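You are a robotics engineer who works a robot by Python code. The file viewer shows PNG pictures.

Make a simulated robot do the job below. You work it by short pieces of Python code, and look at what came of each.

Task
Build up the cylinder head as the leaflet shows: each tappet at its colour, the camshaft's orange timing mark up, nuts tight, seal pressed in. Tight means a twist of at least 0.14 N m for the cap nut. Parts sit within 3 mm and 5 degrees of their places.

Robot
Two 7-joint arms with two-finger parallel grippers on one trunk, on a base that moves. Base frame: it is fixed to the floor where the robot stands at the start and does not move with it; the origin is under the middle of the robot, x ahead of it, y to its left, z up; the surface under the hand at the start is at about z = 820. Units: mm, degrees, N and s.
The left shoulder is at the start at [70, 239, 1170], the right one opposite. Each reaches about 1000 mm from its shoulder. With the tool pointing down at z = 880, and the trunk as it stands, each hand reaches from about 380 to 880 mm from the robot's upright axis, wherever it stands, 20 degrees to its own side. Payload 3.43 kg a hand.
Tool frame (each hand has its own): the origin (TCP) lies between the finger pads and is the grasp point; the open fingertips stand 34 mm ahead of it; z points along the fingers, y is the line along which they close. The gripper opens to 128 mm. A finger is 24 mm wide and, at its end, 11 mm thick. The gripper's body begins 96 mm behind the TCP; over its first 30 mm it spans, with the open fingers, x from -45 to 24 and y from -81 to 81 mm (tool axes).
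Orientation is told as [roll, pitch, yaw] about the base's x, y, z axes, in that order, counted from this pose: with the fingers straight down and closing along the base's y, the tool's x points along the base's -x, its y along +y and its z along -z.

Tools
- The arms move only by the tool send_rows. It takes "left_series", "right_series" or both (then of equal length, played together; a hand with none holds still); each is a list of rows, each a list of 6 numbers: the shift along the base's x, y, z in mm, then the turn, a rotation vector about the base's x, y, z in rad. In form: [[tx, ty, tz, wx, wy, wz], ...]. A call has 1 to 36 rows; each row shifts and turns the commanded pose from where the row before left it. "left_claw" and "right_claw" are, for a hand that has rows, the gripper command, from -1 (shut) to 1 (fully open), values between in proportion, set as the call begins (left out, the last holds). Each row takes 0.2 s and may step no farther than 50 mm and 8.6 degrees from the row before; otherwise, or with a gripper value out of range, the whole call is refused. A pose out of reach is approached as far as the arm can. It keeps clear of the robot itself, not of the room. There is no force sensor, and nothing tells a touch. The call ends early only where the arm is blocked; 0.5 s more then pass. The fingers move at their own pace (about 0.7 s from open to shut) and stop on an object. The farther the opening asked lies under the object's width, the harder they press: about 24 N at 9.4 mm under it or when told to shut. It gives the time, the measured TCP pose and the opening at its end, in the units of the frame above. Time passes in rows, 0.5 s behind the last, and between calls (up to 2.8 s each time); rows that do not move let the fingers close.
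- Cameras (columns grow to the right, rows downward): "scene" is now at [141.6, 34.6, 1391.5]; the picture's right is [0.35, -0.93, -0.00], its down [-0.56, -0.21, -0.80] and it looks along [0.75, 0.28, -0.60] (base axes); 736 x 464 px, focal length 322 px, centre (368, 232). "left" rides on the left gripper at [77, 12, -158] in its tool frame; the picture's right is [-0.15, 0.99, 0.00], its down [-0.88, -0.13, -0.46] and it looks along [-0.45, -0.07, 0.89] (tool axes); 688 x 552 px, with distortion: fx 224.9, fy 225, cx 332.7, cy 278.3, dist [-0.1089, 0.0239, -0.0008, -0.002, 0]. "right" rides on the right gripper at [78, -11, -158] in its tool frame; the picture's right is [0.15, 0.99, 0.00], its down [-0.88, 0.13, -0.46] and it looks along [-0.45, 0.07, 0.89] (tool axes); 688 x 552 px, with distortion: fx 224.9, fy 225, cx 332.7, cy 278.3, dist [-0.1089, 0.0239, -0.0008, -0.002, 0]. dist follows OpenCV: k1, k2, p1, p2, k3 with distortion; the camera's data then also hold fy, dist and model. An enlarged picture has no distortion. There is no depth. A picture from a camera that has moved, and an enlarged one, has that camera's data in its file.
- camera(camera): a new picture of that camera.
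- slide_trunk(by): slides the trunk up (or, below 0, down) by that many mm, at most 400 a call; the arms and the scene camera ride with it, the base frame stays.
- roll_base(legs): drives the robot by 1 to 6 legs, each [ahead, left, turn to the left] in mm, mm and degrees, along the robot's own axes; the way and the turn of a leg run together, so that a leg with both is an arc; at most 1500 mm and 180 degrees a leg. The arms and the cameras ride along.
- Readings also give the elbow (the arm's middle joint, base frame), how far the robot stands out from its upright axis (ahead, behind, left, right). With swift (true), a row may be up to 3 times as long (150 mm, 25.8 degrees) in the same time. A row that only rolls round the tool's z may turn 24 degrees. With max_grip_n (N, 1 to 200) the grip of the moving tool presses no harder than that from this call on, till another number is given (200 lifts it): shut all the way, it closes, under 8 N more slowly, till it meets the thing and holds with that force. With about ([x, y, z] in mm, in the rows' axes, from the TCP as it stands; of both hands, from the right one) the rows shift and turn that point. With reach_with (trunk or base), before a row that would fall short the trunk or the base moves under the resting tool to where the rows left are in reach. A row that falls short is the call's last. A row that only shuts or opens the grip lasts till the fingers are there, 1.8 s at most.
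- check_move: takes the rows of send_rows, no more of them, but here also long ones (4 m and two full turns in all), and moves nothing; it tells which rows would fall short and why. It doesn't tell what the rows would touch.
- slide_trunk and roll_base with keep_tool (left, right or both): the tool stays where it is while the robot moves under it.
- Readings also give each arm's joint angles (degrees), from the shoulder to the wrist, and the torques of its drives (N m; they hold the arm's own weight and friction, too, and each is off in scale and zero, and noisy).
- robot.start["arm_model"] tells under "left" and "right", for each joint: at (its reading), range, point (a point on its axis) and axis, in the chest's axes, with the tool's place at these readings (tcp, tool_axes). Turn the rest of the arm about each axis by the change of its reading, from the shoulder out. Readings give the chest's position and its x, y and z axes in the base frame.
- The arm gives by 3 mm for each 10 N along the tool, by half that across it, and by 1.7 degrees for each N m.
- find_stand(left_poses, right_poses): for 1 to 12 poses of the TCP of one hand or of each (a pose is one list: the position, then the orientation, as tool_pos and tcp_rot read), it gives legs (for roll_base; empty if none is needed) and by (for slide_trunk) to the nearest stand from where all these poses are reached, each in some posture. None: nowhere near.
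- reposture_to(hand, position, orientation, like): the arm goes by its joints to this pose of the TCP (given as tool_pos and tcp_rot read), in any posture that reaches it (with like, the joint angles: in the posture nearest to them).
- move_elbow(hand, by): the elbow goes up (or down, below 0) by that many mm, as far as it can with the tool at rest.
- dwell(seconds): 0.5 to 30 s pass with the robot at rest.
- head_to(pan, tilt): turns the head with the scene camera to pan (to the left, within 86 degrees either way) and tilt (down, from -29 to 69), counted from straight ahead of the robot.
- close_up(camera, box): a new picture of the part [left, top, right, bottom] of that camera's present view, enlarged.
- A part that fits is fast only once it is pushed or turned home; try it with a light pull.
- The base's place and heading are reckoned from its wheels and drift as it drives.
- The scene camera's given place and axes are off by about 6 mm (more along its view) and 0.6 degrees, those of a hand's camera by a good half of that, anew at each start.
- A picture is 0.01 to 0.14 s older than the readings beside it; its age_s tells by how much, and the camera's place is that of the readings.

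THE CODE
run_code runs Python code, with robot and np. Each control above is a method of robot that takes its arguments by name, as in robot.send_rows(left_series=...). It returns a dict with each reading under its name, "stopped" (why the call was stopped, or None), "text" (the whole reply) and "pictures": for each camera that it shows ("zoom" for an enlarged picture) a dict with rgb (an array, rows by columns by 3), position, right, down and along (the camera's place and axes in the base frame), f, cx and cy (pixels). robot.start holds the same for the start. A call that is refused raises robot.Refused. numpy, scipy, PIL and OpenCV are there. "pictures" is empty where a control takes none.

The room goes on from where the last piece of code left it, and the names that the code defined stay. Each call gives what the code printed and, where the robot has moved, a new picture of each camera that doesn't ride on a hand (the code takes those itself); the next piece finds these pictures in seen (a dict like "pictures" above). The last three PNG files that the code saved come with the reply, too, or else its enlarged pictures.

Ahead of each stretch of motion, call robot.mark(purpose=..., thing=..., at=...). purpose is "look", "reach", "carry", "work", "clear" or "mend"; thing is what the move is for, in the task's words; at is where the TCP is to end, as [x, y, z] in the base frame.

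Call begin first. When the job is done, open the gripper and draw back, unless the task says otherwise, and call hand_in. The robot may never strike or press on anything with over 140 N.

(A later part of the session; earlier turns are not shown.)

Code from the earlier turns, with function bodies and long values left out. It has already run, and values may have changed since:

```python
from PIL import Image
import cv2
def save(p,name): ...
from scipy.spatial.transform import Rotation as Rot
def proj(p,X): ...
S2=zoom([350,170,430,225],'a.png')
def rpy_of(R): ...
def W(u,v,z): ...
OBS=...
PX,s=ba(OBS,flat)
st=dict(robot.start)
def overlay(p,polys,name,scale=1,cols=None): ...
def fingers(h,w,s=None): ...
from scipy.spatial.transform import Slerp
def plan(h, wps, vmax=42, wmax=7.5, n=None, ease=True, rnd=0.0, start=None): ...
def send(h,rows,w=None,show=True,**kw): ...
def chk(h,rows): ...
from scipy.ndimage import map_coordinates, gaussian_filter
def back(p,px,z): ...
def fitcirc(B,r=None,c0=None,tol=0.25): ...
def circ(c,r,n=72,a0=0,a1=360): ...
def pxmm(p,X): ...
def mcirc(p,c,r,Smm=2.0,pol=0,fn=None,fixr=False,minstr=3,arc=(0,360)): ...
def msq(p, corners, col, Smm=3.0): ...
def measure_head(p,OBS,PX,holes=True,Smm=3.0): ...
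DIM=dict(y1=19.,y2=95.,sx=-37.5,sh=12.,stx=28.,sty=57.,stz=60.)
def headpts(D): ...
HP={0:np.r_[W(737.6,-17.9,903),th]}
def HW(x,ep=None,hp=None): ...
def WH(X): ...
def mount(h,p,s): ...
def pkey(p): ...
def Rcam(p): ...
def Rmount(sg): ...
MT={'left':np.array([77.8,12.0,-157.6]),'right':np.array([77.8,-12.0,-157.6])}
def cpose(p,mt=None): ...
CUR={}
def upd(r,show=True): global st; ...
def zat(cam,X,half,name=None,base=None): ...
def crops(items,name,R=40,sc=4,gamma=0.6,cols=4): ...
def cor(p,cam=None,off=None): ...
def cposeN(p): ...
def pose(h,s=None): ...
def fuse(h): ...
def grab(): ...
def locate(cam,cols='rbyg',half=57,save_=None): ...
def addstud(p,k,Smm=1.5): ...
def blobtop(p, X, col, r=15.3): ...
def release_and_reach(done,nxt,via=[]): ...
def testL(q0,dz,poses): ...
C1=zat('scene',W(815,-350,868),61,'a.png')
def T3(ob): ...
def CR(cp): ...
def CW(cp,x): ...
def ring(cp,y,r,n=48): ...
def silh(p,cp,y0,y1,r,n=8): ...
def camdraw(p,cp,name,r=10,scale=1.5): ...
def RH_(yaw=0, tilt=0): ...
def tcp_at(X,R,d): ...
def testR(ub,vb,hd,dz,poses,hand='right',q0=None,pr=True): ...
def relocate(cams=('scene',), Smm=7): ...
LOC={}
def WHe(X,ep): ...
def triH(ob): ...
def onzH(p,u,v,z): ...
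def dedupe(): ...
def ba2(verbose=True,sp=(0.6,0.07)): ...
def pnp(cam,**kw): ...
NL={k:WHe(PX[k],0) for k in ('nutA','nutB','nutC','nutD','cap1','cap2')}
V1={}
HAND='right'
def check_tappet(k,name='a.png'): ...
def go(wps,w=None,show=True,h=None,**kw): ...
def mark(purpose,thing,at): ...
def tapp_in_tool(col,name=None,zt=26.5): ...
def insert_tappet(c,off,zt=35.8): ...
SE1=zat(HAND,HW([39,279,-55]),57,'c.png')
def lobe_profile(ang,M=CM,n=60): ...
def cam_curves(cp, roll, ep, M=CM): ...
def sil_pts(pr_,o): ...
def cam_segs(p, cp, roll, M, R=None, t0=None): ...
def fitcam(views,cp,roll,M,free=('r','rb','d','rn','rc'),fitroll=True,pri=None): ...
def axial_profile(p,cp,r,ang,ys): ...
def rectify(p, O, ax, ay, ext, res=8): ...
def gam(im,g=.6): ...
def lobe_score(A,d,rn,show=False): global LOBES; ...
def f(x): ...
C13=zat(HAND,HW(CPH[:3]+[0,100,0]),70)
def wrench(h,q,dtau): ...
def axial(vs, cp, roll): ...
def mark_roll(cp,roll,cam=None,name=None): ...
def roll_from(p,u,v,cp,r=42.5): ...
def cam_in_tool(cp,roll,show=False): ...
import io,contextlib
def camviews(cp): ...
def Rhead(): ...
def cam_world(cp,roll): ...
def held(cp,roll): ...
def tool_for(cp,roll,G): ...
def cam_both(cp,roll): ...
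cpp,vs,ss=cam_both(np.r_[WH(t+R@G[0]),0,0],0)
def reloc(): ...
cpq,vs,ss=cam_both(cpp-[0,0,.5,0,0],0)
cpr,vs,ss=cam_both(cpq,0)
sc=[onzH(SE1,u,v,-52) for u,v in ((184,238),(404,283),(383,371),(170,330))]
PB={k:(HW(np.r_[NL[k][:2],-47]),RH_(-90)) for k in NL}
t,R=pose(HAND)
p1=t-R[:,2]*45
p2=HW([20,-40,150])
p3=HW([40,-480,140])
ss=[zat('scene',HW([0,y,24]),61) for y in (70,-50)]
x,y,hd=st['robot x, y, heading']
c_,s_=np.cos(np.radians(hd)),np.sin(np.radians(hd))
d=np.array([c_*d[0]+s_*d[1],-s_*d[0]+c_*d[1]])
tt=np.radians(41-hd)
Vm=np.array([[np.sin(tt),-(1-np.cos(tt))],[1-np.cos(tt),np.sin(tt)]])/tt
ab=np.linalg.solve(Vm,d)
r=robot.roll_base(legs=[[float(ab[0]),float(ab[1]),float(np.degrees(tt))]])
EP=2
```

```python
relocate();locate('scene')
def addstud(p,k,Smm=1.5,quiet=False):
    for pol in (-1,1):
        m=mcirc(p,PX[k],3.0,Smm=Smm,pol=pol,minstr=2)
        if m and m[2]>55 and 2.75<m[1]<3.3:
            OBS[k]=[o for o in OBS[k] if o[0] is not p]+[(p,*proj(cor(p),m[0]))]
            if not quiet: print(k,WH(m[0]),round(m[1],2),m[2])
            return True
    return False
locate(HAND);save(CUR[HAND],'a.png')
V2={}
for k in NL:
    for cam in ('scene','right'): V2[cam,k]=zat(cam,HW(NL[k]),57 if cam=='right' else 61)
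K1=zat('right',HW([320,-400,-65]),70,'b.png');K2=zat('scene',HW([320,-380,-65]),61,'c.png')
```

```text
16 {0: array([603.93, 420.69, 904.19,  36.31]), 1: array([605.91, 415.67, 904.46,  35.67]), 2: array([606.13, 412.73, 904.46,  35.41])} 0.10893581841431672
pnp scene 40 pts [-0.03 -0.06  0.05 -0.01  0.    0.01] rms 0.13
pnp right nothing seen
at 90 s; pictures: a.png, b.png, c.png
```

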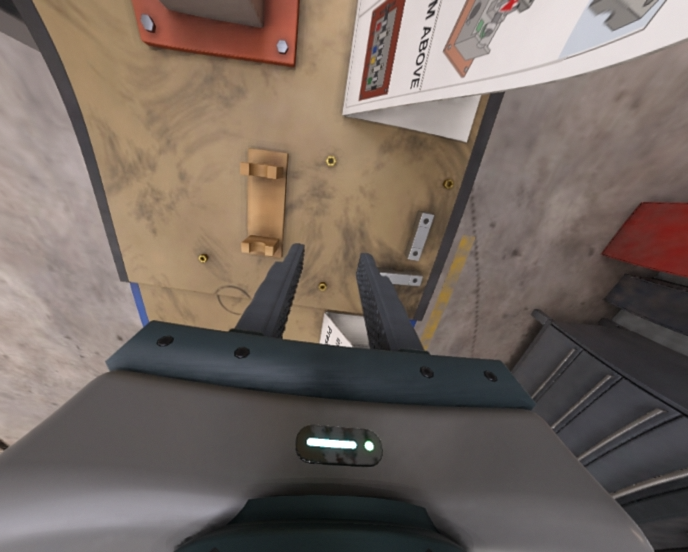

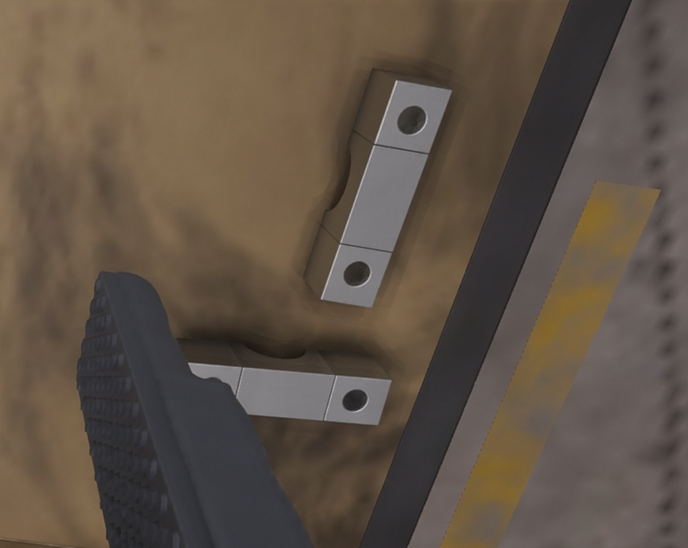

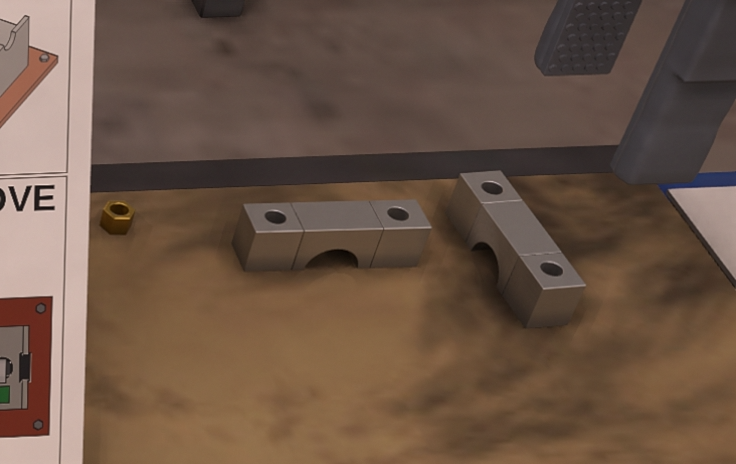

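```python
cb=V1['scene','cap1b']
CO={'c1L':[(K1,412,120),(K2,275,216.5),(cb,250,223),(C1,211.5,56),(S2,238,160)],'c1R':[(K1,357,273),(K2,398.5,213.5),(cb,361,216),(C1,311,44.5),(S2,368,143)],
'c2B':[(K1,355,400),(K2,491.5,188),(cb,447,190),(C1,387,23.5),(S2,467,110)],'c2F':[(K2,552,269),(cb,493.5,255.5),(C1,431,63.5),(S2,525,173)],
'c1a':[(K1,396,80),(K2,253,233),(cb,230,237)],'c1b':[(K1,452,90),(K2,245,204),(cb,222,213)],'c1c':[(K1,372,307),(K2,415,199),(cb,380,203)],'c1d':[(K1,321,299),(K2,432,227),(cb,390,227)],
'c1a0':[(K1,372,69),(K2,246,270),(cb,229,274)],'c1d0':[(K1,304,276),(K2,417,265),(cb,382,263)]}
for k,o in CO.items(): print(k,*triH(o))
its=[]
for k in ('nutA','nutB','nutC','nutD'):
    for cam in ('right','scene'):
        p=V2[cam,k];its.append((p,*proj(cor(p),HW(NL[k]))))
crops(its,'a.png',R=40,sc=3,gamma=.8)
```

```text
c1L [ 329.68 -339.88  -61.85] [0.98, 0.29, 0.14, 0.35, 0.62]
c1R [ 328.28 -395.98  -61.79] [1.21, 0.41, 0.31, 0.46, 0.44]
c2B [ 344.05 -446.12  -62.07] [0.95, 0.38, 0.19, 0.63, 0.26]
c2F [ 286.66 -449.    -61.42] [0.06, 0.07, 0.18, 0.27]
c1a [ 320.76 -327.28  -63.09] [0.13, 0.46, 0.37]
c1b [ 339.09 -328.13  -61.36] [0.99, 1.13, 0.14]
c1c [ 338.63 -408.3   -62.76] [1.09, 0.0, 1.1]
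c1d [ 319.11 -407.91  -63.13] [0.87, 0.66, 0.38]
c1a0 [ 319.47 -328.25  -84.26] [1.19, 0.58, 0.65]
c1d0 [ 318.64 -407.27  -85.01] [1.17, 0.77, 0.4]
at 90 s; pictures: a.png
```

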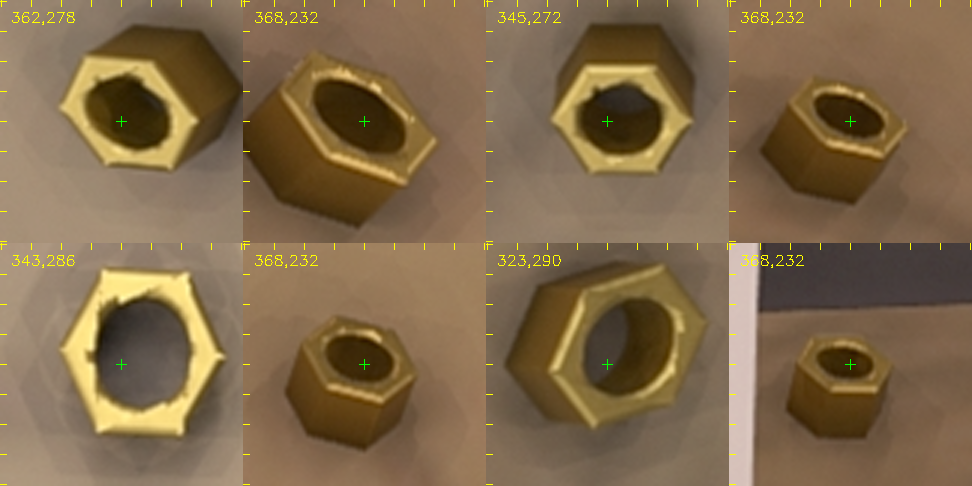

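```python
for k,(a,b) in {'nutA':((364,275),(366.5,230)),'nutB':((345,271.5),(367.5,230)),'nutC':((350,282.5),(366,230)),'nutD':((330.5,284),(366,231))}.items():
    OBS[k]=[(V2['right',k],*a),(V2['scene',k],*b)];X,res=triH(OBS[k]);print(k,X,res);NL[k]=X
for k in ('c1L','c1R','c2B','c2F'): OBS[k]=CO[k]
ba2(1);print({k:LOC[k] for k in LOC if k[:3]=='nut' or k[0]=='c'})
def cap_pose(a,b):
    d=LOC[b]-LOC[a];return (LOC[a]+LOC[b])/2,np.degrees(np.arctan2(d[1],d[0]))
c2,y2=cap_pose('c2F','c2B');print(c2,y2)
g=HW([c2[0],c2[1],-62.2-11+34]);mark('reach','bearing cap',g)
go([(g+[0,0,55],RH_(-90+y2)),(g,None)],w=98,rnd=.7)
def cap_in_tool(zt=23.,name='a.png'):
    t,R=pose(HAND);out=[]
    for sy in (-1,1):
        X=t+R@[0,28*sy,zt];p=zat(HAND,X,57);m=mcirc(p,X,4.8,Smm=3.5,pol=1,minstr=4);m=mcirc(p,m[0],m[1],Smm=1,pol=1,minstr=3);out.append((R.T@(m[0]-t),m[1],m[2]))
    a,b=out[0][0],out[1][0];sp=np.linalg.norm(b-a);z=(zt-MT[HAND][2]-3.5)*56/sp+MT[HAND][2]+3.5
    o=R.T@(cor(p)['position']-t);a=o+(a-o)*(z-o[2])/(a[2]-o[2]);b=o+(b-o)*(z-o[2])/(b[2]-o[2])
    print('holes in tool',a,b,'r',[round(x[1]*56/sp,2) for x in out],[x[2] for x in out],'yaw',round(np.degrees(np.arctan2(a[0]-b[0],b[1]-a[1])),2))
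    p=zat(HAND,t+R@(a+b)/2,85);overlay(p,fingers(HAND,st[HAND+'_width'])+[circ(t+R@x,4.8) for x in (a,b)],name)
    return a,b
a,b=cap_in_tool()
```

```text
nutA [ -44.33 -466.01  -75.7 ] [0.5, 0.5]
nutB [ 179.63 -490.69  -74.68] [0.12, 0.12]
nutC [ 166.04 -276.65  -75.89] [0.44, 0.44]
nutD [ 355.34 -277.62  -75.38] [0.62, 0.62]
scene [ 1.9   2.19 -0.67 -0.16  0.89  0.38] +- [0.79 1.02 0.78 0.08 0.07 0.04]
left [-0.19 -0.13  0.01 -0.3  -0.14  0.05] +- [0.29 0.28 0.72 0.06 0.06 0.06]
right [ 2.66 -1.39  3.74  0.3  -0.13 -0.2 ] +- [0.21 0.26 0.67 0.05 0.04 0.04]
{'y1': 19.01, 'y2': 95.05, 'sx': -37.94, 'sh': 11.99, 'stx': 28.06, 'sty': 56.98, 'stz': 60.53} {0: array([603.77, 420.65, 903.98,  36.29]), 1: array([605.31, 415.99, 904.26,  35.69]), 2: array([605.6 , 413.48, 904.18,  35.48])} +- [0.36 0.39 0.65 0.06 0.27 0.33 0.63 0.05 0.87 0.78 0.97 0.08] finger [ 0.9  -0.03] {'left': array([  78.45,   11.93, -158.41]), 'right': array([  76.94,  -12.03, -157.92])} rms 0.4590823709514334
{'nutA': array([ -44.94, -466.09,  -74.87]), 'nutB': array([ 178.54, -490.62,  -73.39]), 'nutC': array([ 165.42, -277.17,  -75.46]), 'nutD': array([ 354.8 , -278.31,  -75.26]), 'c1L': array([ 328.93, -340.04,  -61.41]), 'c1R': array([ 327.43, -396.01,  -61.24]), 'c2B': array([ 342.91, -445.98,  -61.32]), 'c2F': array([ 286.55, -449.17,  -61.33])}
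[ 314.73 -447.58  -61.33] 3.2449527597014884
right [1121.67  231.2   865.72] [ -0.05   0.14 -51.12] read [1121.5  231.2  865.7] w 98.2 q [  91.   45. -111.   50.  -76.   75.  -85.]
t 92.1 stopped None
holes in tool [  0.07 -27.43  22.19] [-0.14 28.57 22.19] r [np.float64(4.86), np.float64(4.86)] [72, 72] yaw 0.21
at 92 s; pictures: scene, a.png
```

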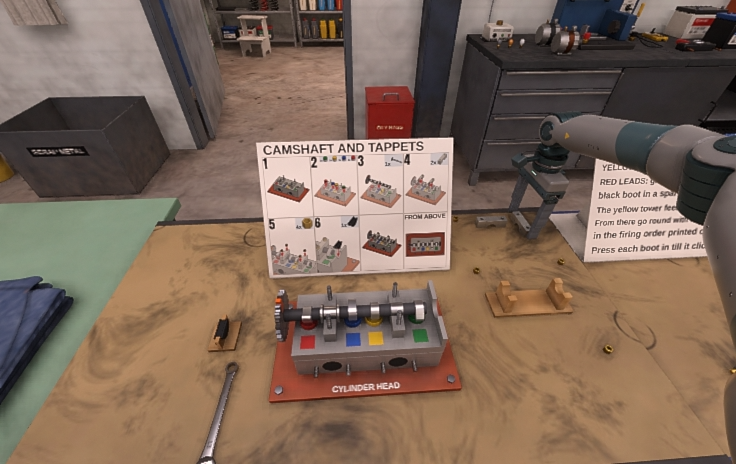

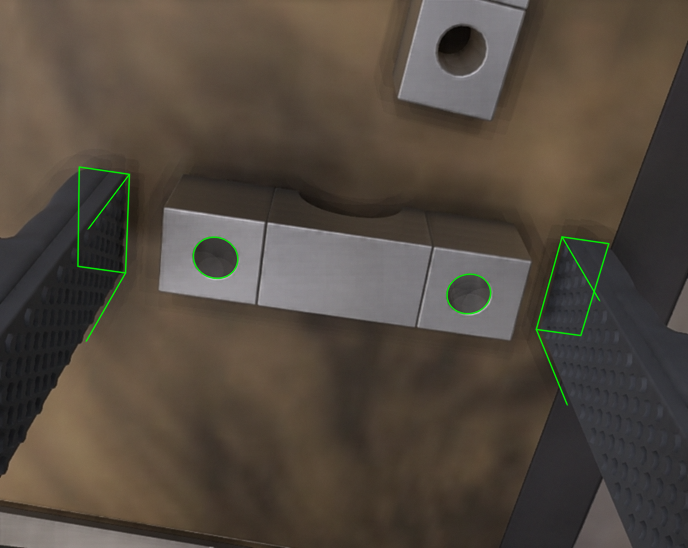

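```python
LF1=CUR[HAND];ND1=zat(HAND,HW(LOC['nutD']),57)
t,R=pose(HAND);send(HAND,[[float(x) for x in np.r_[R@[0,.4,0],0,0,0]]],w=0)
a,b=cap_in_tool(22.2)
t,R=pose(HAND);mark('carry','bearing cap',HW([0,-57,46+22.2]))
go([(t+[0,0,50],None),(HW([170,-310,110]),RH_(-90)),(HW([50,-120,130]),None),(HW([0,-57,126]),None),(HW([0,-57,112]),RH_(-90))],rnd=.6)
def reloc(studs=('s1F','s1B','s2F','s2B')):
    with contextlib.redirect_stdout(io.StringIO()): locate(HAND);locate('scene')
    for k in studs: addstud(zat(HAND,PX[k],57),k,quiet=True)
    pnp(HAND)
reloc();a,b=cap_in_tool(22.2);t,R=pose(HAND);print(WH(t+R@(a+[0,0,22])),WH(t+R@(b+[0,0,22])),rpy_of(R),HP[EP][3]-90)
F5=zat('scene',HW([0,-57,60]),61,'b.png');A9=zat(HAND,HW([0,0,40]),110);overlay(A9,[[PX[k]] for k in headpts(DIM)],'c.png')
```

```text
right [1122.48  232.71  865.29] [ -0.08   0.13 -51.19] read [1122.6  232.3  865.6] w 79.4 q [  91.   45. -111.   50.  -76.   75.  -85.]
t 93.6 stopped None
holes in tool [  0.01 -28.09  22.31] [-0.16 27.91 22.31] r [np.float64(4.87), np.float64(4.86)] [72, 72] yaw 0.17
left [ 188.46  815.48 1130.78] [-0.    0.02 -4.38] read [ 188.2  815.7 1130.8] w 51.8 q [ -22.   96.   48.  117.  107. -110.  -12.]
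right [ 637.3   366.34 1016.6 ] [  0.08  -0.34 -54.32] read [ 638.3  366.6 1017.2] w 79.4 q [ 113.   32. -107.  128.  -77.   75.    7.]
t 97.8 stopped None
pnp right 18 pts [ 0.04 -1.34  0.36  0.04  0.11  0.  ] rms 0.18
holes in tool [  0.08 -28.07  22.25] [-0.09 27.93 22.25] r [np.float64(4.88), np.float64(4.86)] [72, 72] yaw 0.18
[-29.26 -55.88  67.09] [ 26.74 -55.81  67.27] [  0.18  -0.29 -54.27] -54.51685166689812
at 98 s; pictures: scene, a.png, b.png, c.png
```

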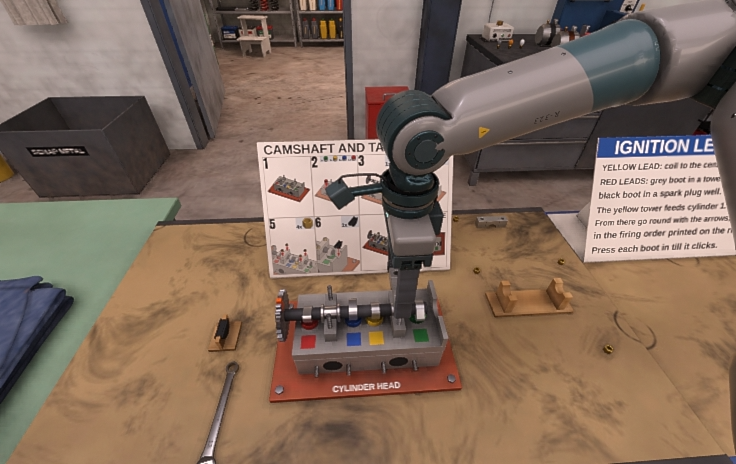

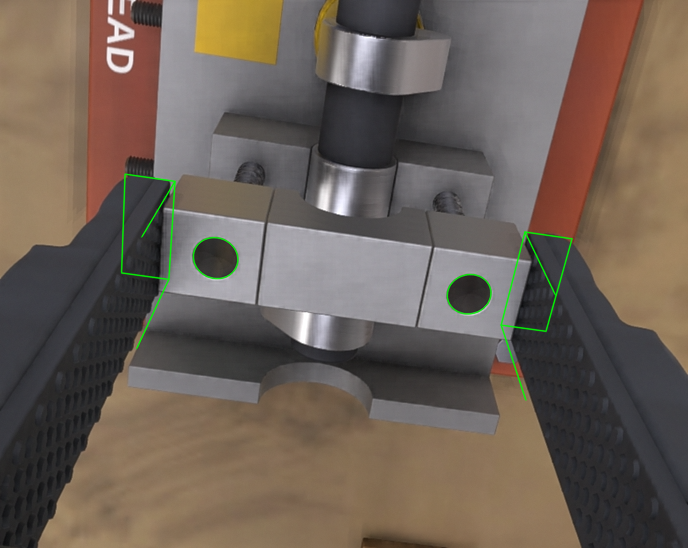

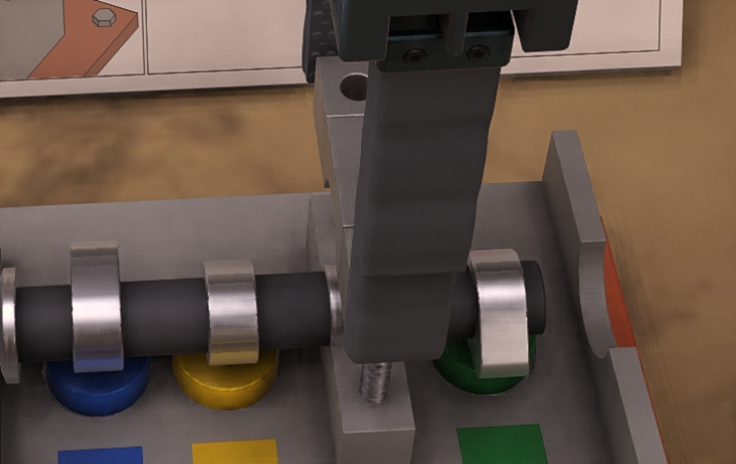

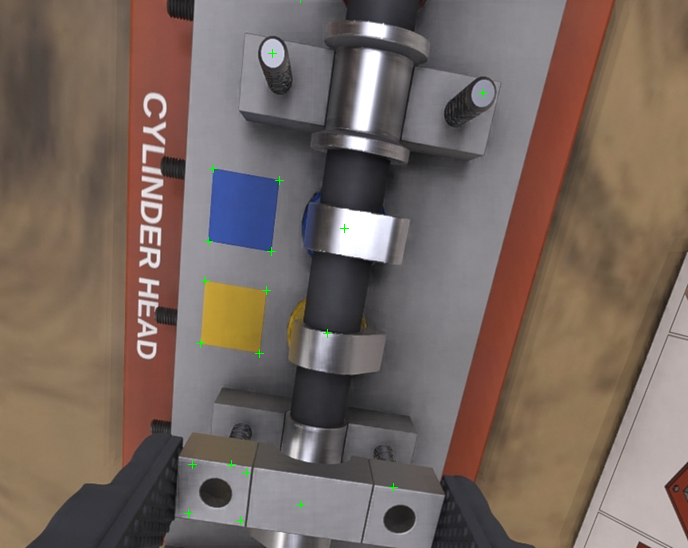

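```python
def cap_target(a,b,yp,zb):
    # tool pose that puts the cap's holes over the studs at y=yp, its underside at zb
    dy=np.degrees(np.arctan2(a[0]-b[0],b[1]-a[1]));Rg=RH_(-90+dy);return HW([0,yp,zb])-Rg@((a+b)/2+[0,0,22]),Rg
def cap_state(yp):
    t,R=pose(HAND);A_,B_=WH(t+R@(a+[0,0,22])),WH(t+R@(b+[0,0,22]));print('hole bottoms',A_,B_,rpy_of(R));return max(np.hypot(A_[0]+28,A_[1]-yp),np.hypot(B_[0]-28,B_[1]-yp))
send(HAND,plan(HAND,[cap_target(a,b,-57,62.5)],n=2));reloc();e=cap_state(-57)
if e<1.0:
    g=cap_target(a,b,-57,24.0);m=cap_target(a,b,-57,57)
    send(HAND,plan(HAND,[m],n=1)+plan(HAND,[g],n=3,start=m));reloc();a,b=cap_in_tool(22.2);cap_state(-57)
F5=zat('scene',HW([0,-57,40]),61,'b.png')
```

```text
right [ 640.55  365.92 1010.26] [  0.04   0.08 -54.74] read [ 640.6  366.7 1010.1] w 79.4 q [ 113.   33. -107.  129.  -78.   75.    7.]
t 98.6 stopped None
pnp right 18 pts [-0.13 -0.62 -0.25  0.07  0.06  0.03] rms 0.18
hole bottoms [-27.19 -57.85  61.62] [ 28.81 -58.25  61.72] [  0.1    0.16 -54.74]
at 99 s; pictures: scene, b.png
```

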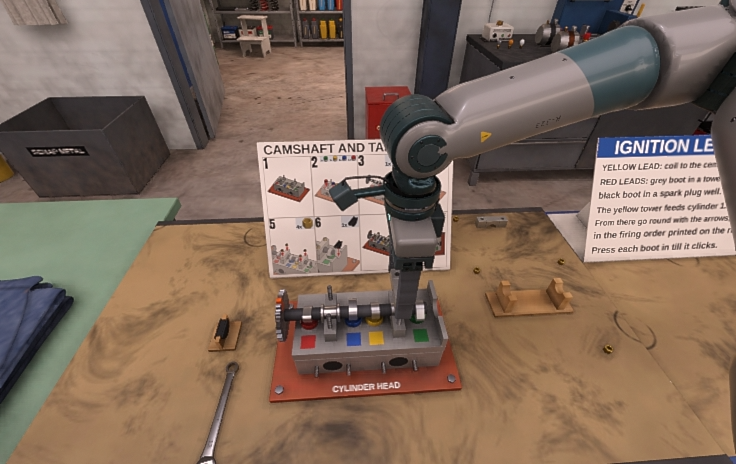

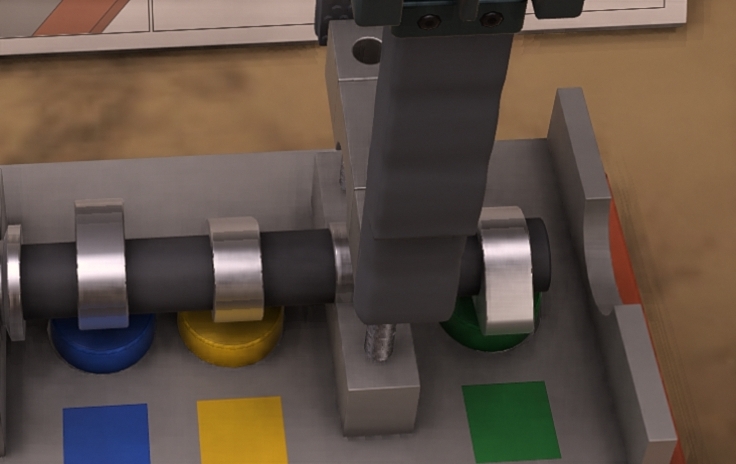

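```python
t,R=pose(HAND);g=cap_target(a,b,-57,24.0);g=(g[0],Slerp([0,1],Rot.from_matrix([R,g[1]]))(.7).as_matrix())
m=(np.r_[g[0][:2],t[2]-.5],g[1]);m2=(np.r_[g[0][:2],t[2]-6],g[1])
send(HAND,plan(HAND,[m],n=1)+plan(HAND,[m2],n=1,start=m)+plan(HAND,[g],n=3,start=m2));reloc();a,b=cap_in_tool(22.2);cap_state(-57)
F5=zat('scene',HW([0,-57,40]),61,'b.png')
```

```text
right [639.79 366.45 975.46] [  0.01   0.07 -54.33] read [640.8 366.8 975.5] w 79.4 q [ 109.   32. -109.  129.  -83.   73.    8.]
t 100.1 stopped None
pnp right 17 pts [-0.5  -0.9   0.32  0.08  0.06 -0.05] rms 0.28
holes in tool [  0.1  -28.06  22.01] [-0.08 27.94 22.01] r [np.float64(4.93), np.float64(4.93)] [51, 51] yaw 0.19
hole bottoms [-27.93 -57.23  26.46] [ 28.07 -57.16  26.49] [  0.03   0.16 -54.26]
at 100 s; pictures: scene, a.png, b.png
```

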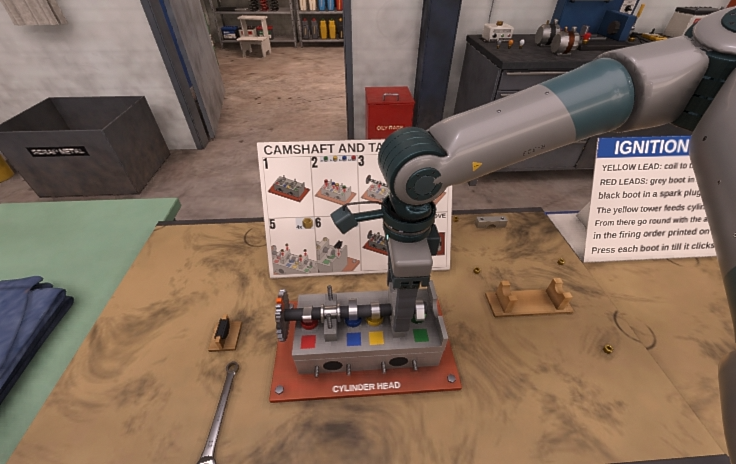

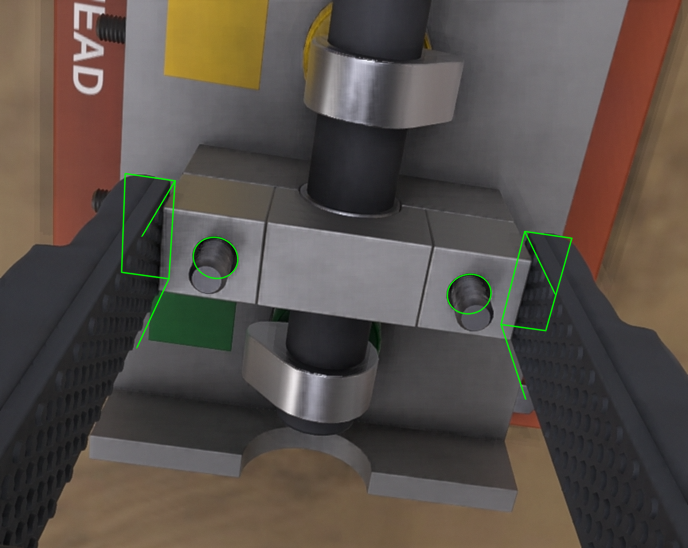

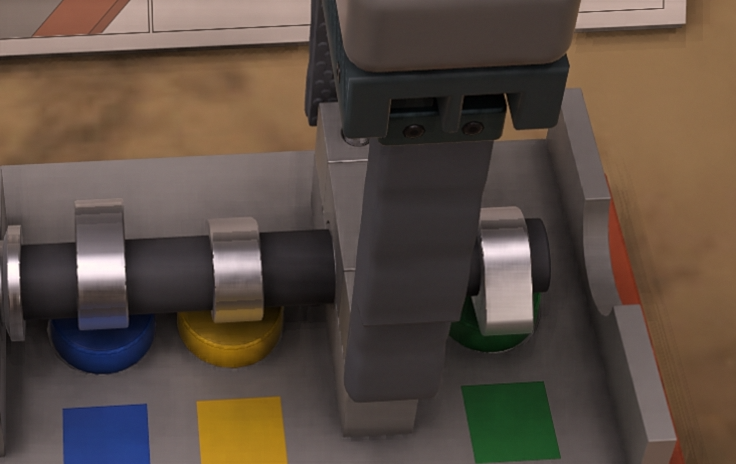

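```python
t,R=pose(HAND);up=np.r_[t[:2],HP[EP][2]+118]
mark('clear','bearing cap',up);send(HAND,[[0]*6],w=98,show=False)
reloc();A9=zat(HAND,HW([0,-47,30]),57,'c.png')
c1,y1=cap_pose('c1L','c1R');print(c1,y1)
g=HW([c1[0],c1[1],-61.3-11.5+34]);mark('reach','bearing cap',g)
go([(up,None),(HW([50,-130,122]),RH_(-95)),(HW([170,-330,100]),RH_(-135)),(g+[0,0,55],RH_(-90+y1)),(g,None)],rnd=.6)
a,b=cap_in_tool(22.5);ND2=zat(HAND,HW(LOC['nutD']),57);LF2=CUR[HAND]
locate('scene');F5=zat('scene',HW([0,-57,30]),61);overlay(F5,[HW([[-40,-67,z],[-40,-47,z]]) for z in (0,24.5,48.5)],'b.png',scale=1.5)
```

```text
pnp right 17 pts [-0.15 -0.73  0.29  0.06  0.11  0.04] rms 0.32
[ 328.18 -368.03  -61.32] -91.54047968435066
right [1086.5   302.85  867.21] [  -0.1    -0.34 -146.08] read [1086.4  303.   866.9] w 97.8 q [  93.   39. -116.   53.  -73.   73.   18.]
t 105.6 stopped None
holes in tool [  0.34 -28.7   23.38] [ 0.69 27.3  23.38] r [np.float64(4.9), np.float64(4.9)] [72, 72] yaw -0.36
pnp scene 40 pts [-0.28  0.05  0.49 -0.   -0.07 -0.03] rms 0.12
at 106 s; pictures: scene, c.png, a.png, b.png
```

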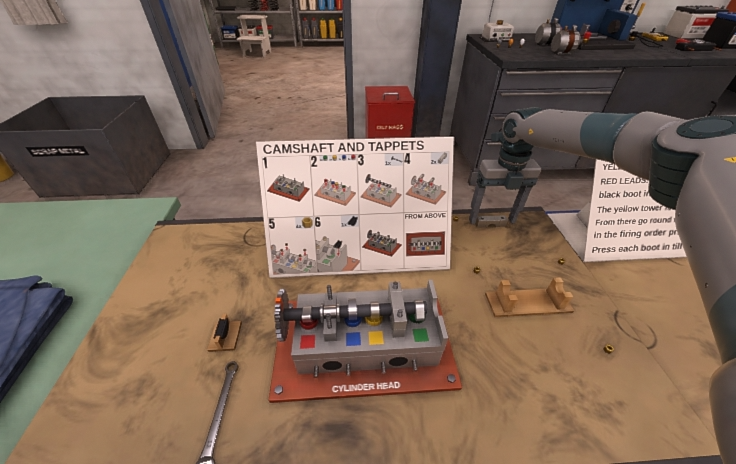

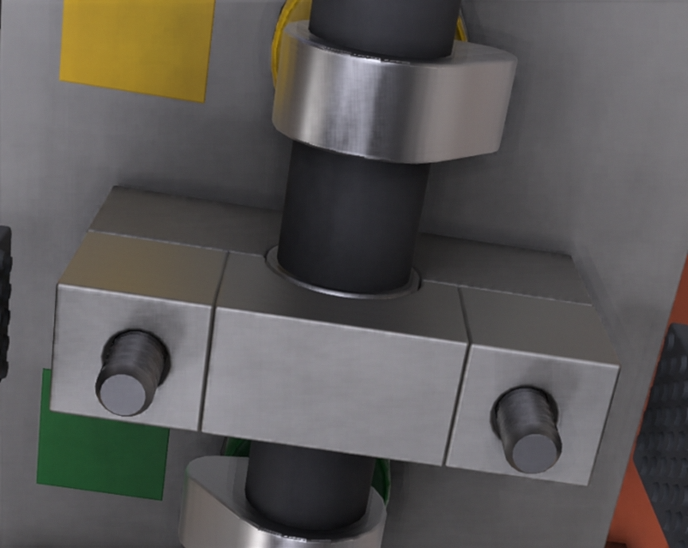

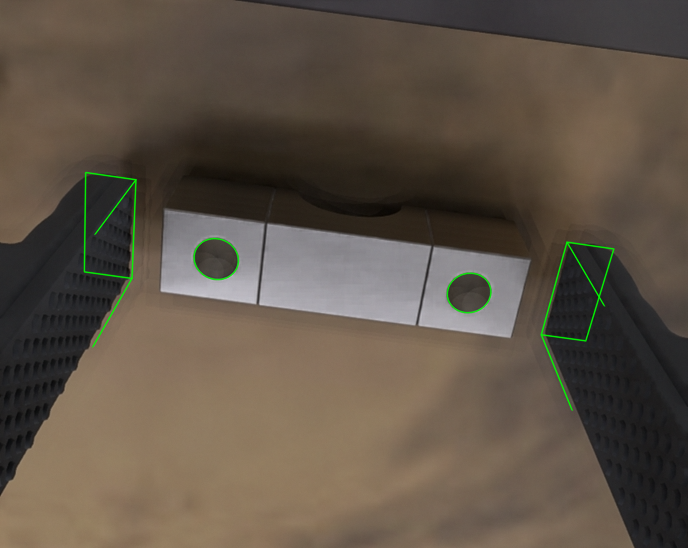

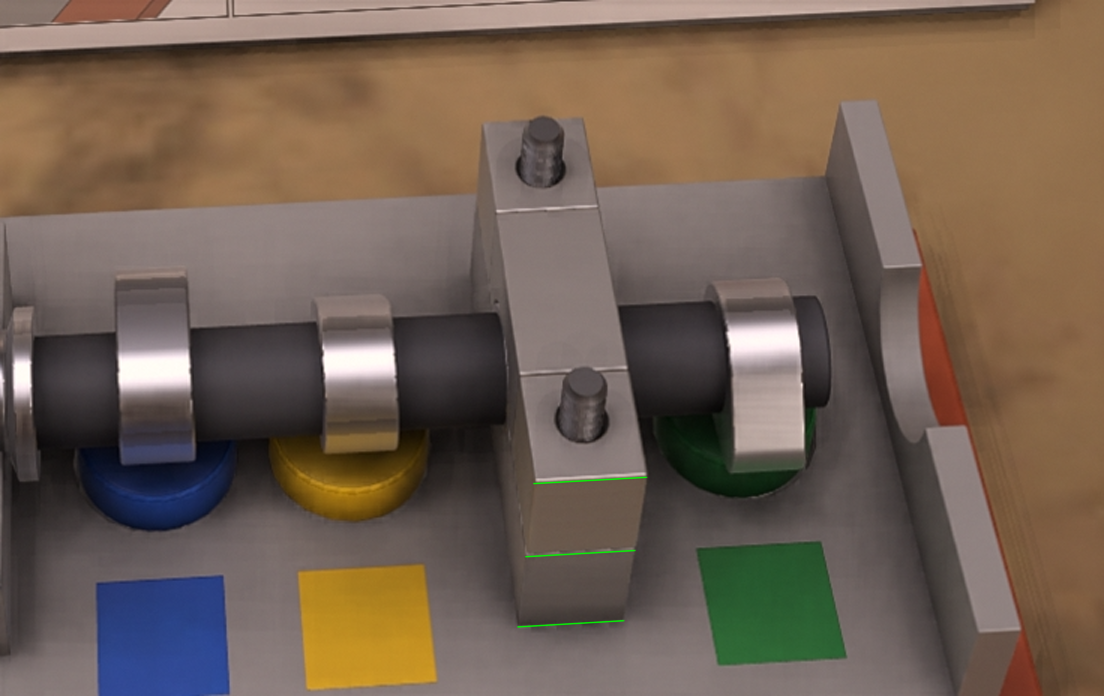

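```python
t,R=pose(HAND);send(HAND,[[float(x) for x in np.r_[R@[0.3,-.6,.7],0,0,0]]],w=0)
a,b=cap_in_tool(22.7)
def cap_target(a,b,yp,zb):
    dy=np.degrees(np.arctan2(a[0]-b[0],b[1]-a[1]));Rg=RH_(-90+dy);return HW([0,yp,zb])-Rg@((a+b)/2+[0,0,24]),Rg
def cap_state(yp):
    t,R=pose(HAND);A_,B_=WH(t+R@(a+[0,0,24])),WH(t+R@(b+[0,0,24]));print('hole bottoms',A_,B_,rpy_of(R));return max(np.hypot(A_[0]+28,A_[1]-yp),np.hypot(B_[0]-28,B_[1]-yp))
t,R=pose(HAND);mark('carry','bearing cap',HW([0,57,49+22.7]))
hv=cap_target(a,b,57,64)
go([(t+[0,0,50],None),(HW([170,-315,115]),RH_(-140)),(HW([40,-100,135]),RH_(-100)),(hv[0]+[0,0,24],hv[1]),(hv[0],None)],rnd=.6)
reloc();a,b=cap_in_tool(22.7);cap_state(57)
A9=zat(HAND,HW([0,57,40]),110);overlay(A9,[[PX[k]] for k in headpts(DIM)]+[HW([[-40,47,25],[40,47,25],[40,67,25],[-40,67,25],[-40,47,25]])],'c.png')
```

```text
right [1086.83  302.81  866.61] [  -0.03   -0.21 -146.08] read [1086.1  303.2  867. ] w 79.7 q [  93.   39. -116.   54.  -73.   73.   18.]
t 106.6 stopped None
holes in tool [  0.38 -27.98  23.47] [ 0.72 28.02 23.47] r [np.float64(4.91), np.float64(4.9)] [72, 72] yaw -0.36
right [ 571.38  459.21 1016.19] [ -0.16   0.29 -55.36] read [ 570.8  459.7 1016.3] w 79.7 q [ 111.   16. -104.  118.  -75.   74.   13.]
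t 111.1 stopped None
pnp right 12 pts [ 0.61 -1.21 -0.2   0.06  0.07 -0.04] rms 0.12
holes in tool [  0.46 -28.06  23.33] [ 0.88 27.94 23.33] r [np.float64(4.87), np.float64(4.83)] [72, 72] yaw -0.43
hole bottoms [-28.83  59.67  64.3 ] [27.17 59.33 64.18] [ -0.12   0.36 -55.3 ]
at 111 s; pictures: scene, a.png, c.png
```

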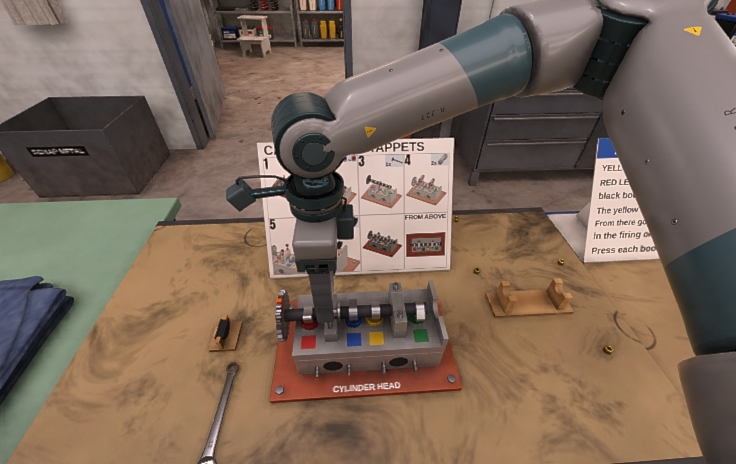

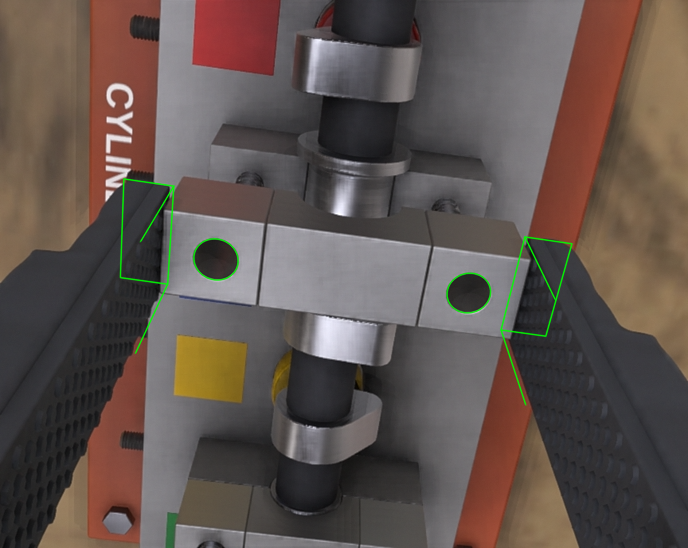

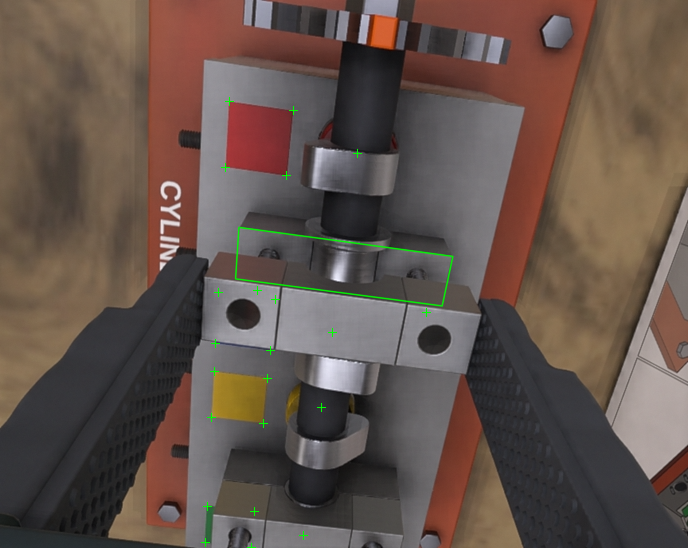

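```python
def nudge(tg,frac=1.0,dz=None,n=1):
    t,R=pose(HAND);p=t+(tg[0]-t)*frac;p[2]=tg[0][2] if dz is None else t[2]+dz
    return p,Slerp([0,1],Rot.from_matrix([R,tg[1]]))(frac*.8).as_matrix()
m=nudge(cap_target(a,b,57,62.3),.75);send(HAND,plan(HAND,[m],n=1));reloc();e=cap_state(57)
if e<1.6:
    t,R=pose(HAND);g=nudge(cap_target(a,b,57,24.5),.9)
    m=(np.r_[g[0][:2],t[2]-.7],g[1]);m2=(np.r_[g[0][:2],t[2]-6],g[1])
    send(HAND,plan(HAND,[m],n=1)+plan(HAND,[m2],n=1,start=m)+plan(HAND,[g],n=3,start=m2));reloc();a,b=cap_in_tool(23.2);cap_state(57)
F5=zat('scene',HW([0,57,40]),61,'b.png')
```

```text
right [ 572.34  459.94 1013.66] [  0.21  -0.3  -54.88] read [ 572.7  460.2 1013.4] w 79.7 q [ 111.   16. -104.  118.  -76.   74.   13.]
t 111.9 stopped None
pnp right 12 pts [ 0.11 -0.3  -0.04  0.02  0.    0.01] rms 0.14
hole bottoms [-27.91  57.92  61.92] [28.09 57.97 62.13] [  0.22  -0.27 -54.89]
right [574.44 458.79 976.68] [ -0.     0.18 -54.92] read [573.4 459.1 976.2] w 79.7 q [ 108.   16. -107.  119.  -80.   71.   14.]
t 113.4 stopped None
pnp right 14 pts [-0.57 -1.49 -0.29 -0.04  0.07 -0.05] rms 0.18
holes in tool [  0.43 -28.09  23.09] [ 0.89 27.91 23.09] r [np.float64(4.94), np.float64(4.92)] [51, 51] yaw -0.47
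hole bottoms [-27.68  56.97  25.03] [28.32 57.1  25.07] [  0.04   0.14 -54.85]
at 113 s; pictures: scene, a.png, b.png
```

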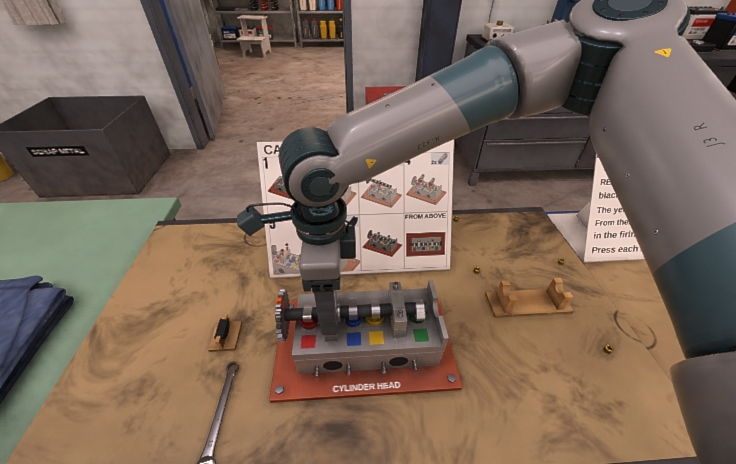

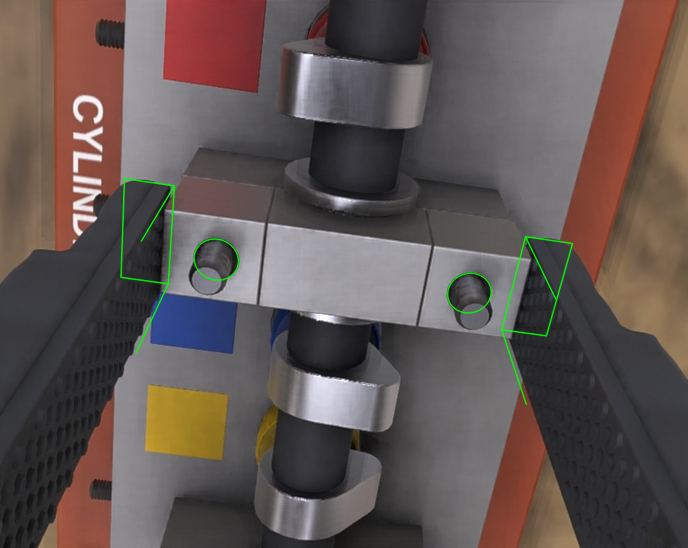

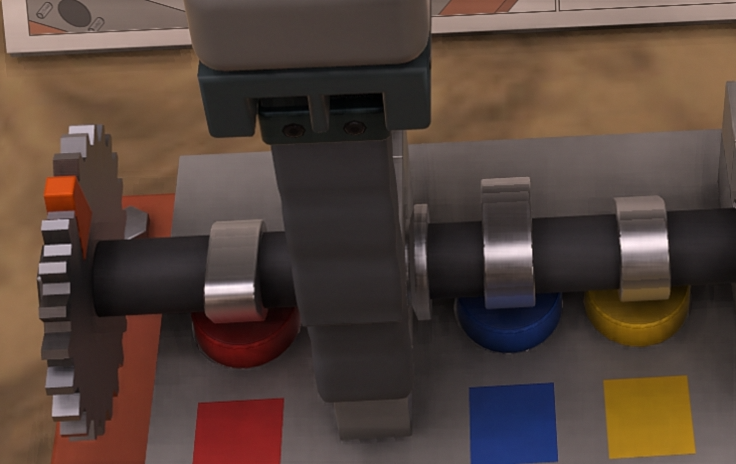

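```python
def hexpts(c,af,ang,z=None):
    r=af/np.sqrt(3);t=np.radians(ang+30+60*np.arange(7));return np.c_[c[0]+r*np.cos(t),c[1]+r*np.sin(t),np.full(7,c[2] if z is None else z)]
def nut_top(p,c,res=10,ext=12):
    return rectify(p,c,[1,0,0],[0,1,0],ext,res)
tiles=[]
for p,k in ((V2['right','nutA'],'nutA'),(V2['right','nutB'],'nutB'),(V2['right','nutC'],'nutC'),(ND1,'nutD'),(V1['right','nutA'],'nutA'),(V1['right','nutB'],'nutB'),(C13,'nutC'),(ND2,'nutD')):
    im=gam(nut_top(p,np.r_[LOC[k][:2],-75]),.8)
    for i in range(0,240,10): cv2.line(im,(i,0),(i,5),(255,255,255),1);cv2.line(im,(0,i),(5,i),(255,255,255),1)
    cv2.drawMarker(im,(120,120),(0,255,0),cv2.MARKER_CROSS,9,1);tiles.append(im)
Image.fromarray(np.vstack([np.hstack(tiles[:4]),np.hstack(tiles[4:])])).save('a.png');save(LF1,'b.png');save(LF2,'c.png')
```

```text
at 113 s; pictures: a.png, b.png, c.png
```

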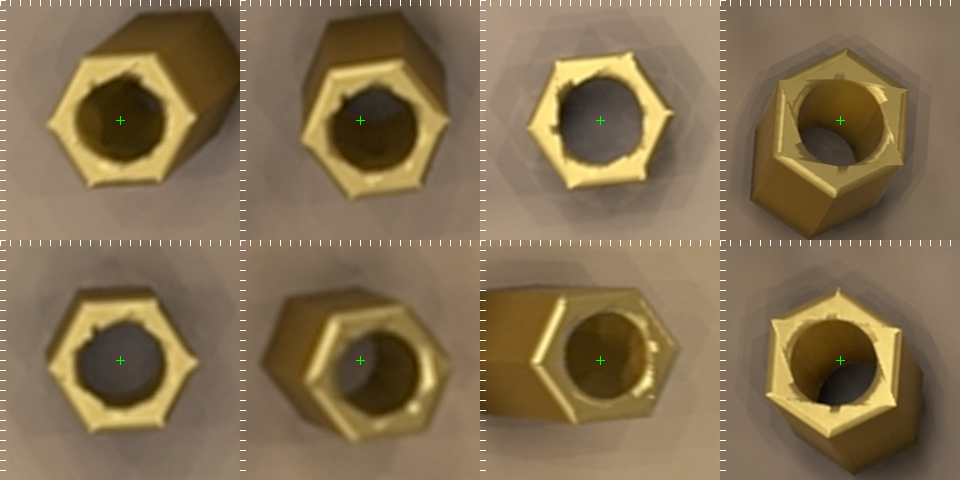

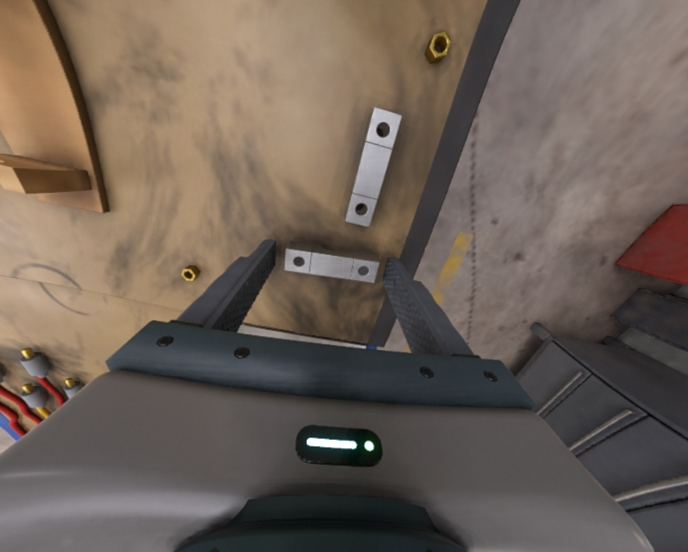

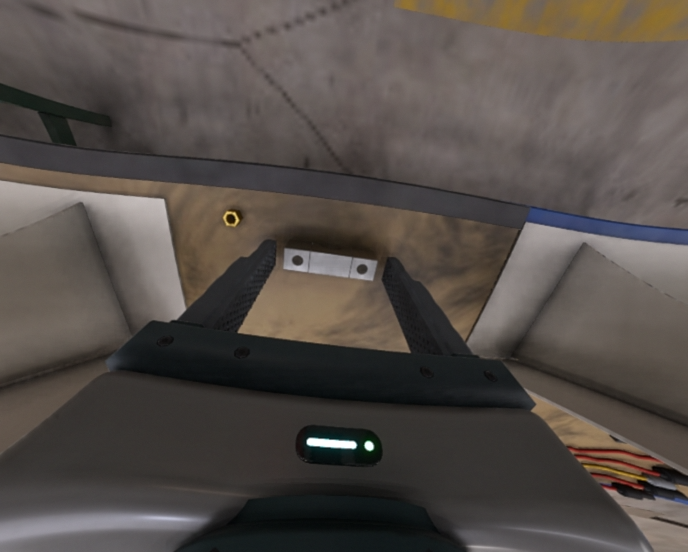

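```python
NYAW={'nutA':1.5,'nutB':6.,'nutC':6.,'nutD':26.5};ZN=-75.2
def fit_nut(p,c,ang,search=2.0,arange=12):
    # c: head frame centre of top face; ang: direction of a flat's normal. Returns centre, angle
    res=10;im=rectify(p,c,[1,0,0],[0,1,0],14,res).astype(np.float32);g=gaussian_filter(im[...,0]+im[...,1]-.7*im[...,2],1.3)
    def samp(x,y): return map_coordinates(g,[(14-y)*res,(x+14)*res],order=1)
    s=np.linspace(-2.6,2.6,7);tt=np.radians(np.arange(0,360,10))
    def score(x):
        a=np.radians(x[2]+60*np.arange(6))[:,None];nx,ny=np.cos(a),np.sin(a);px,py=x[0]-ny*s,x[1]+nx*s
        h=samp(px+nx*6.2,py+ny*6.2)-samp(px+nx*6.8,py+ny*6.8)
        o=samp(x[0]+4.7*np.cos(tt),x[1]+4.7*np.sin(tt))-samp(x[0]+4.1*np.cos(tt),x[1]+4.1*np.sin(tt))
        f=lambda v:np.sign(v)*np.sqrt(abs(v));return -(f(h).mean()+f(o).mean())
    G_=np.arange(-search,search+.01,.3);best=min((score((x,y,a)),x,y,a) for x in G_ for y in G_ for a in np.arange(ang-arange,ang+arange+1,6))
    from scipy.optimize import minimize
    r=minimize(score,best[1:],method='Nelder-Mead',options=dict(initial_simplex=np.array(best[1:])+np.r_[np.zeros((1,3)),np.diag([.2,.2,3])],xatol=.01,fatol=1e-3))
    return np.r_[c[0]+r.x[0],c[1]+r.x[1],c[2]],r.x[2],-r.fun
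def nut_in_tool(z=None,zt=None,name='a.png',search=3.0,arange=12,da=0):
    t,R=pose(HAND);c=WH(t+R@[0,0,zt]) if zt is not None else np.r_[WH(t)[:2],z]
    p=zat(HAND,HW(c),57);yw=rpy_of(R)[2]-HP[EP][3]
    c,an,sc=fit_nut(p,c,yw+90+da,search,arange);o=R.T@(HW(c)-t);rel=(an-yw-90+30)%60-30
    print('nut',c,'in tool',o,'flat rel',round(rel,1),'score',round(sc,1))
    if name: overlay(p,fingers(HAND,st[HAND+'_width'])+[HW(hexpts(c,13,an)),HW(hexpts(c,13,an,c[2]-10)),circ(HW(c),4.4)],name)
    return c,o,rel,sc
t,R=pose(HAND);up=np.r_[t[:2],HP[EP][2]+116]
mark('clear','bearing cap',up);send(HAND,[[0]*6],w=96,show=False)
g=HW([LOC['nutC'][0],LOC['nutC'][1],-85.2+2+34]);mark('reach','cap nut',g)
go([(up,None)],vmax=40,ease=False,show=False)
A9=zat(HAND,HW([0,57,40]),80,'c.png')
go([(HW([50,-100,116]),RH_(-50)),(HW([140,-265,70]),RH_(-2)),(g+[0,0,45],RH_(6)),(g,None)],rnd=.6,w=30,wmax=8)
c,o,rel,sc=nut_in_tool(z=ZN)
```

```text
right [902.05 281.8  856.48] [ 0.04  0.17 41.55] read [902.3 283.3 855.7] w 30.0 q [  93.   53. -110.  101.  -92.   72. -134.]
t 118.8 stopped None
nut [ 164.69 -279.06  -75.2 ] in tool [ 0.17  0.26 27.51] flat rel 0.2 score 15.9
at 119 s; pictures: scene, c.png, a.png
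```

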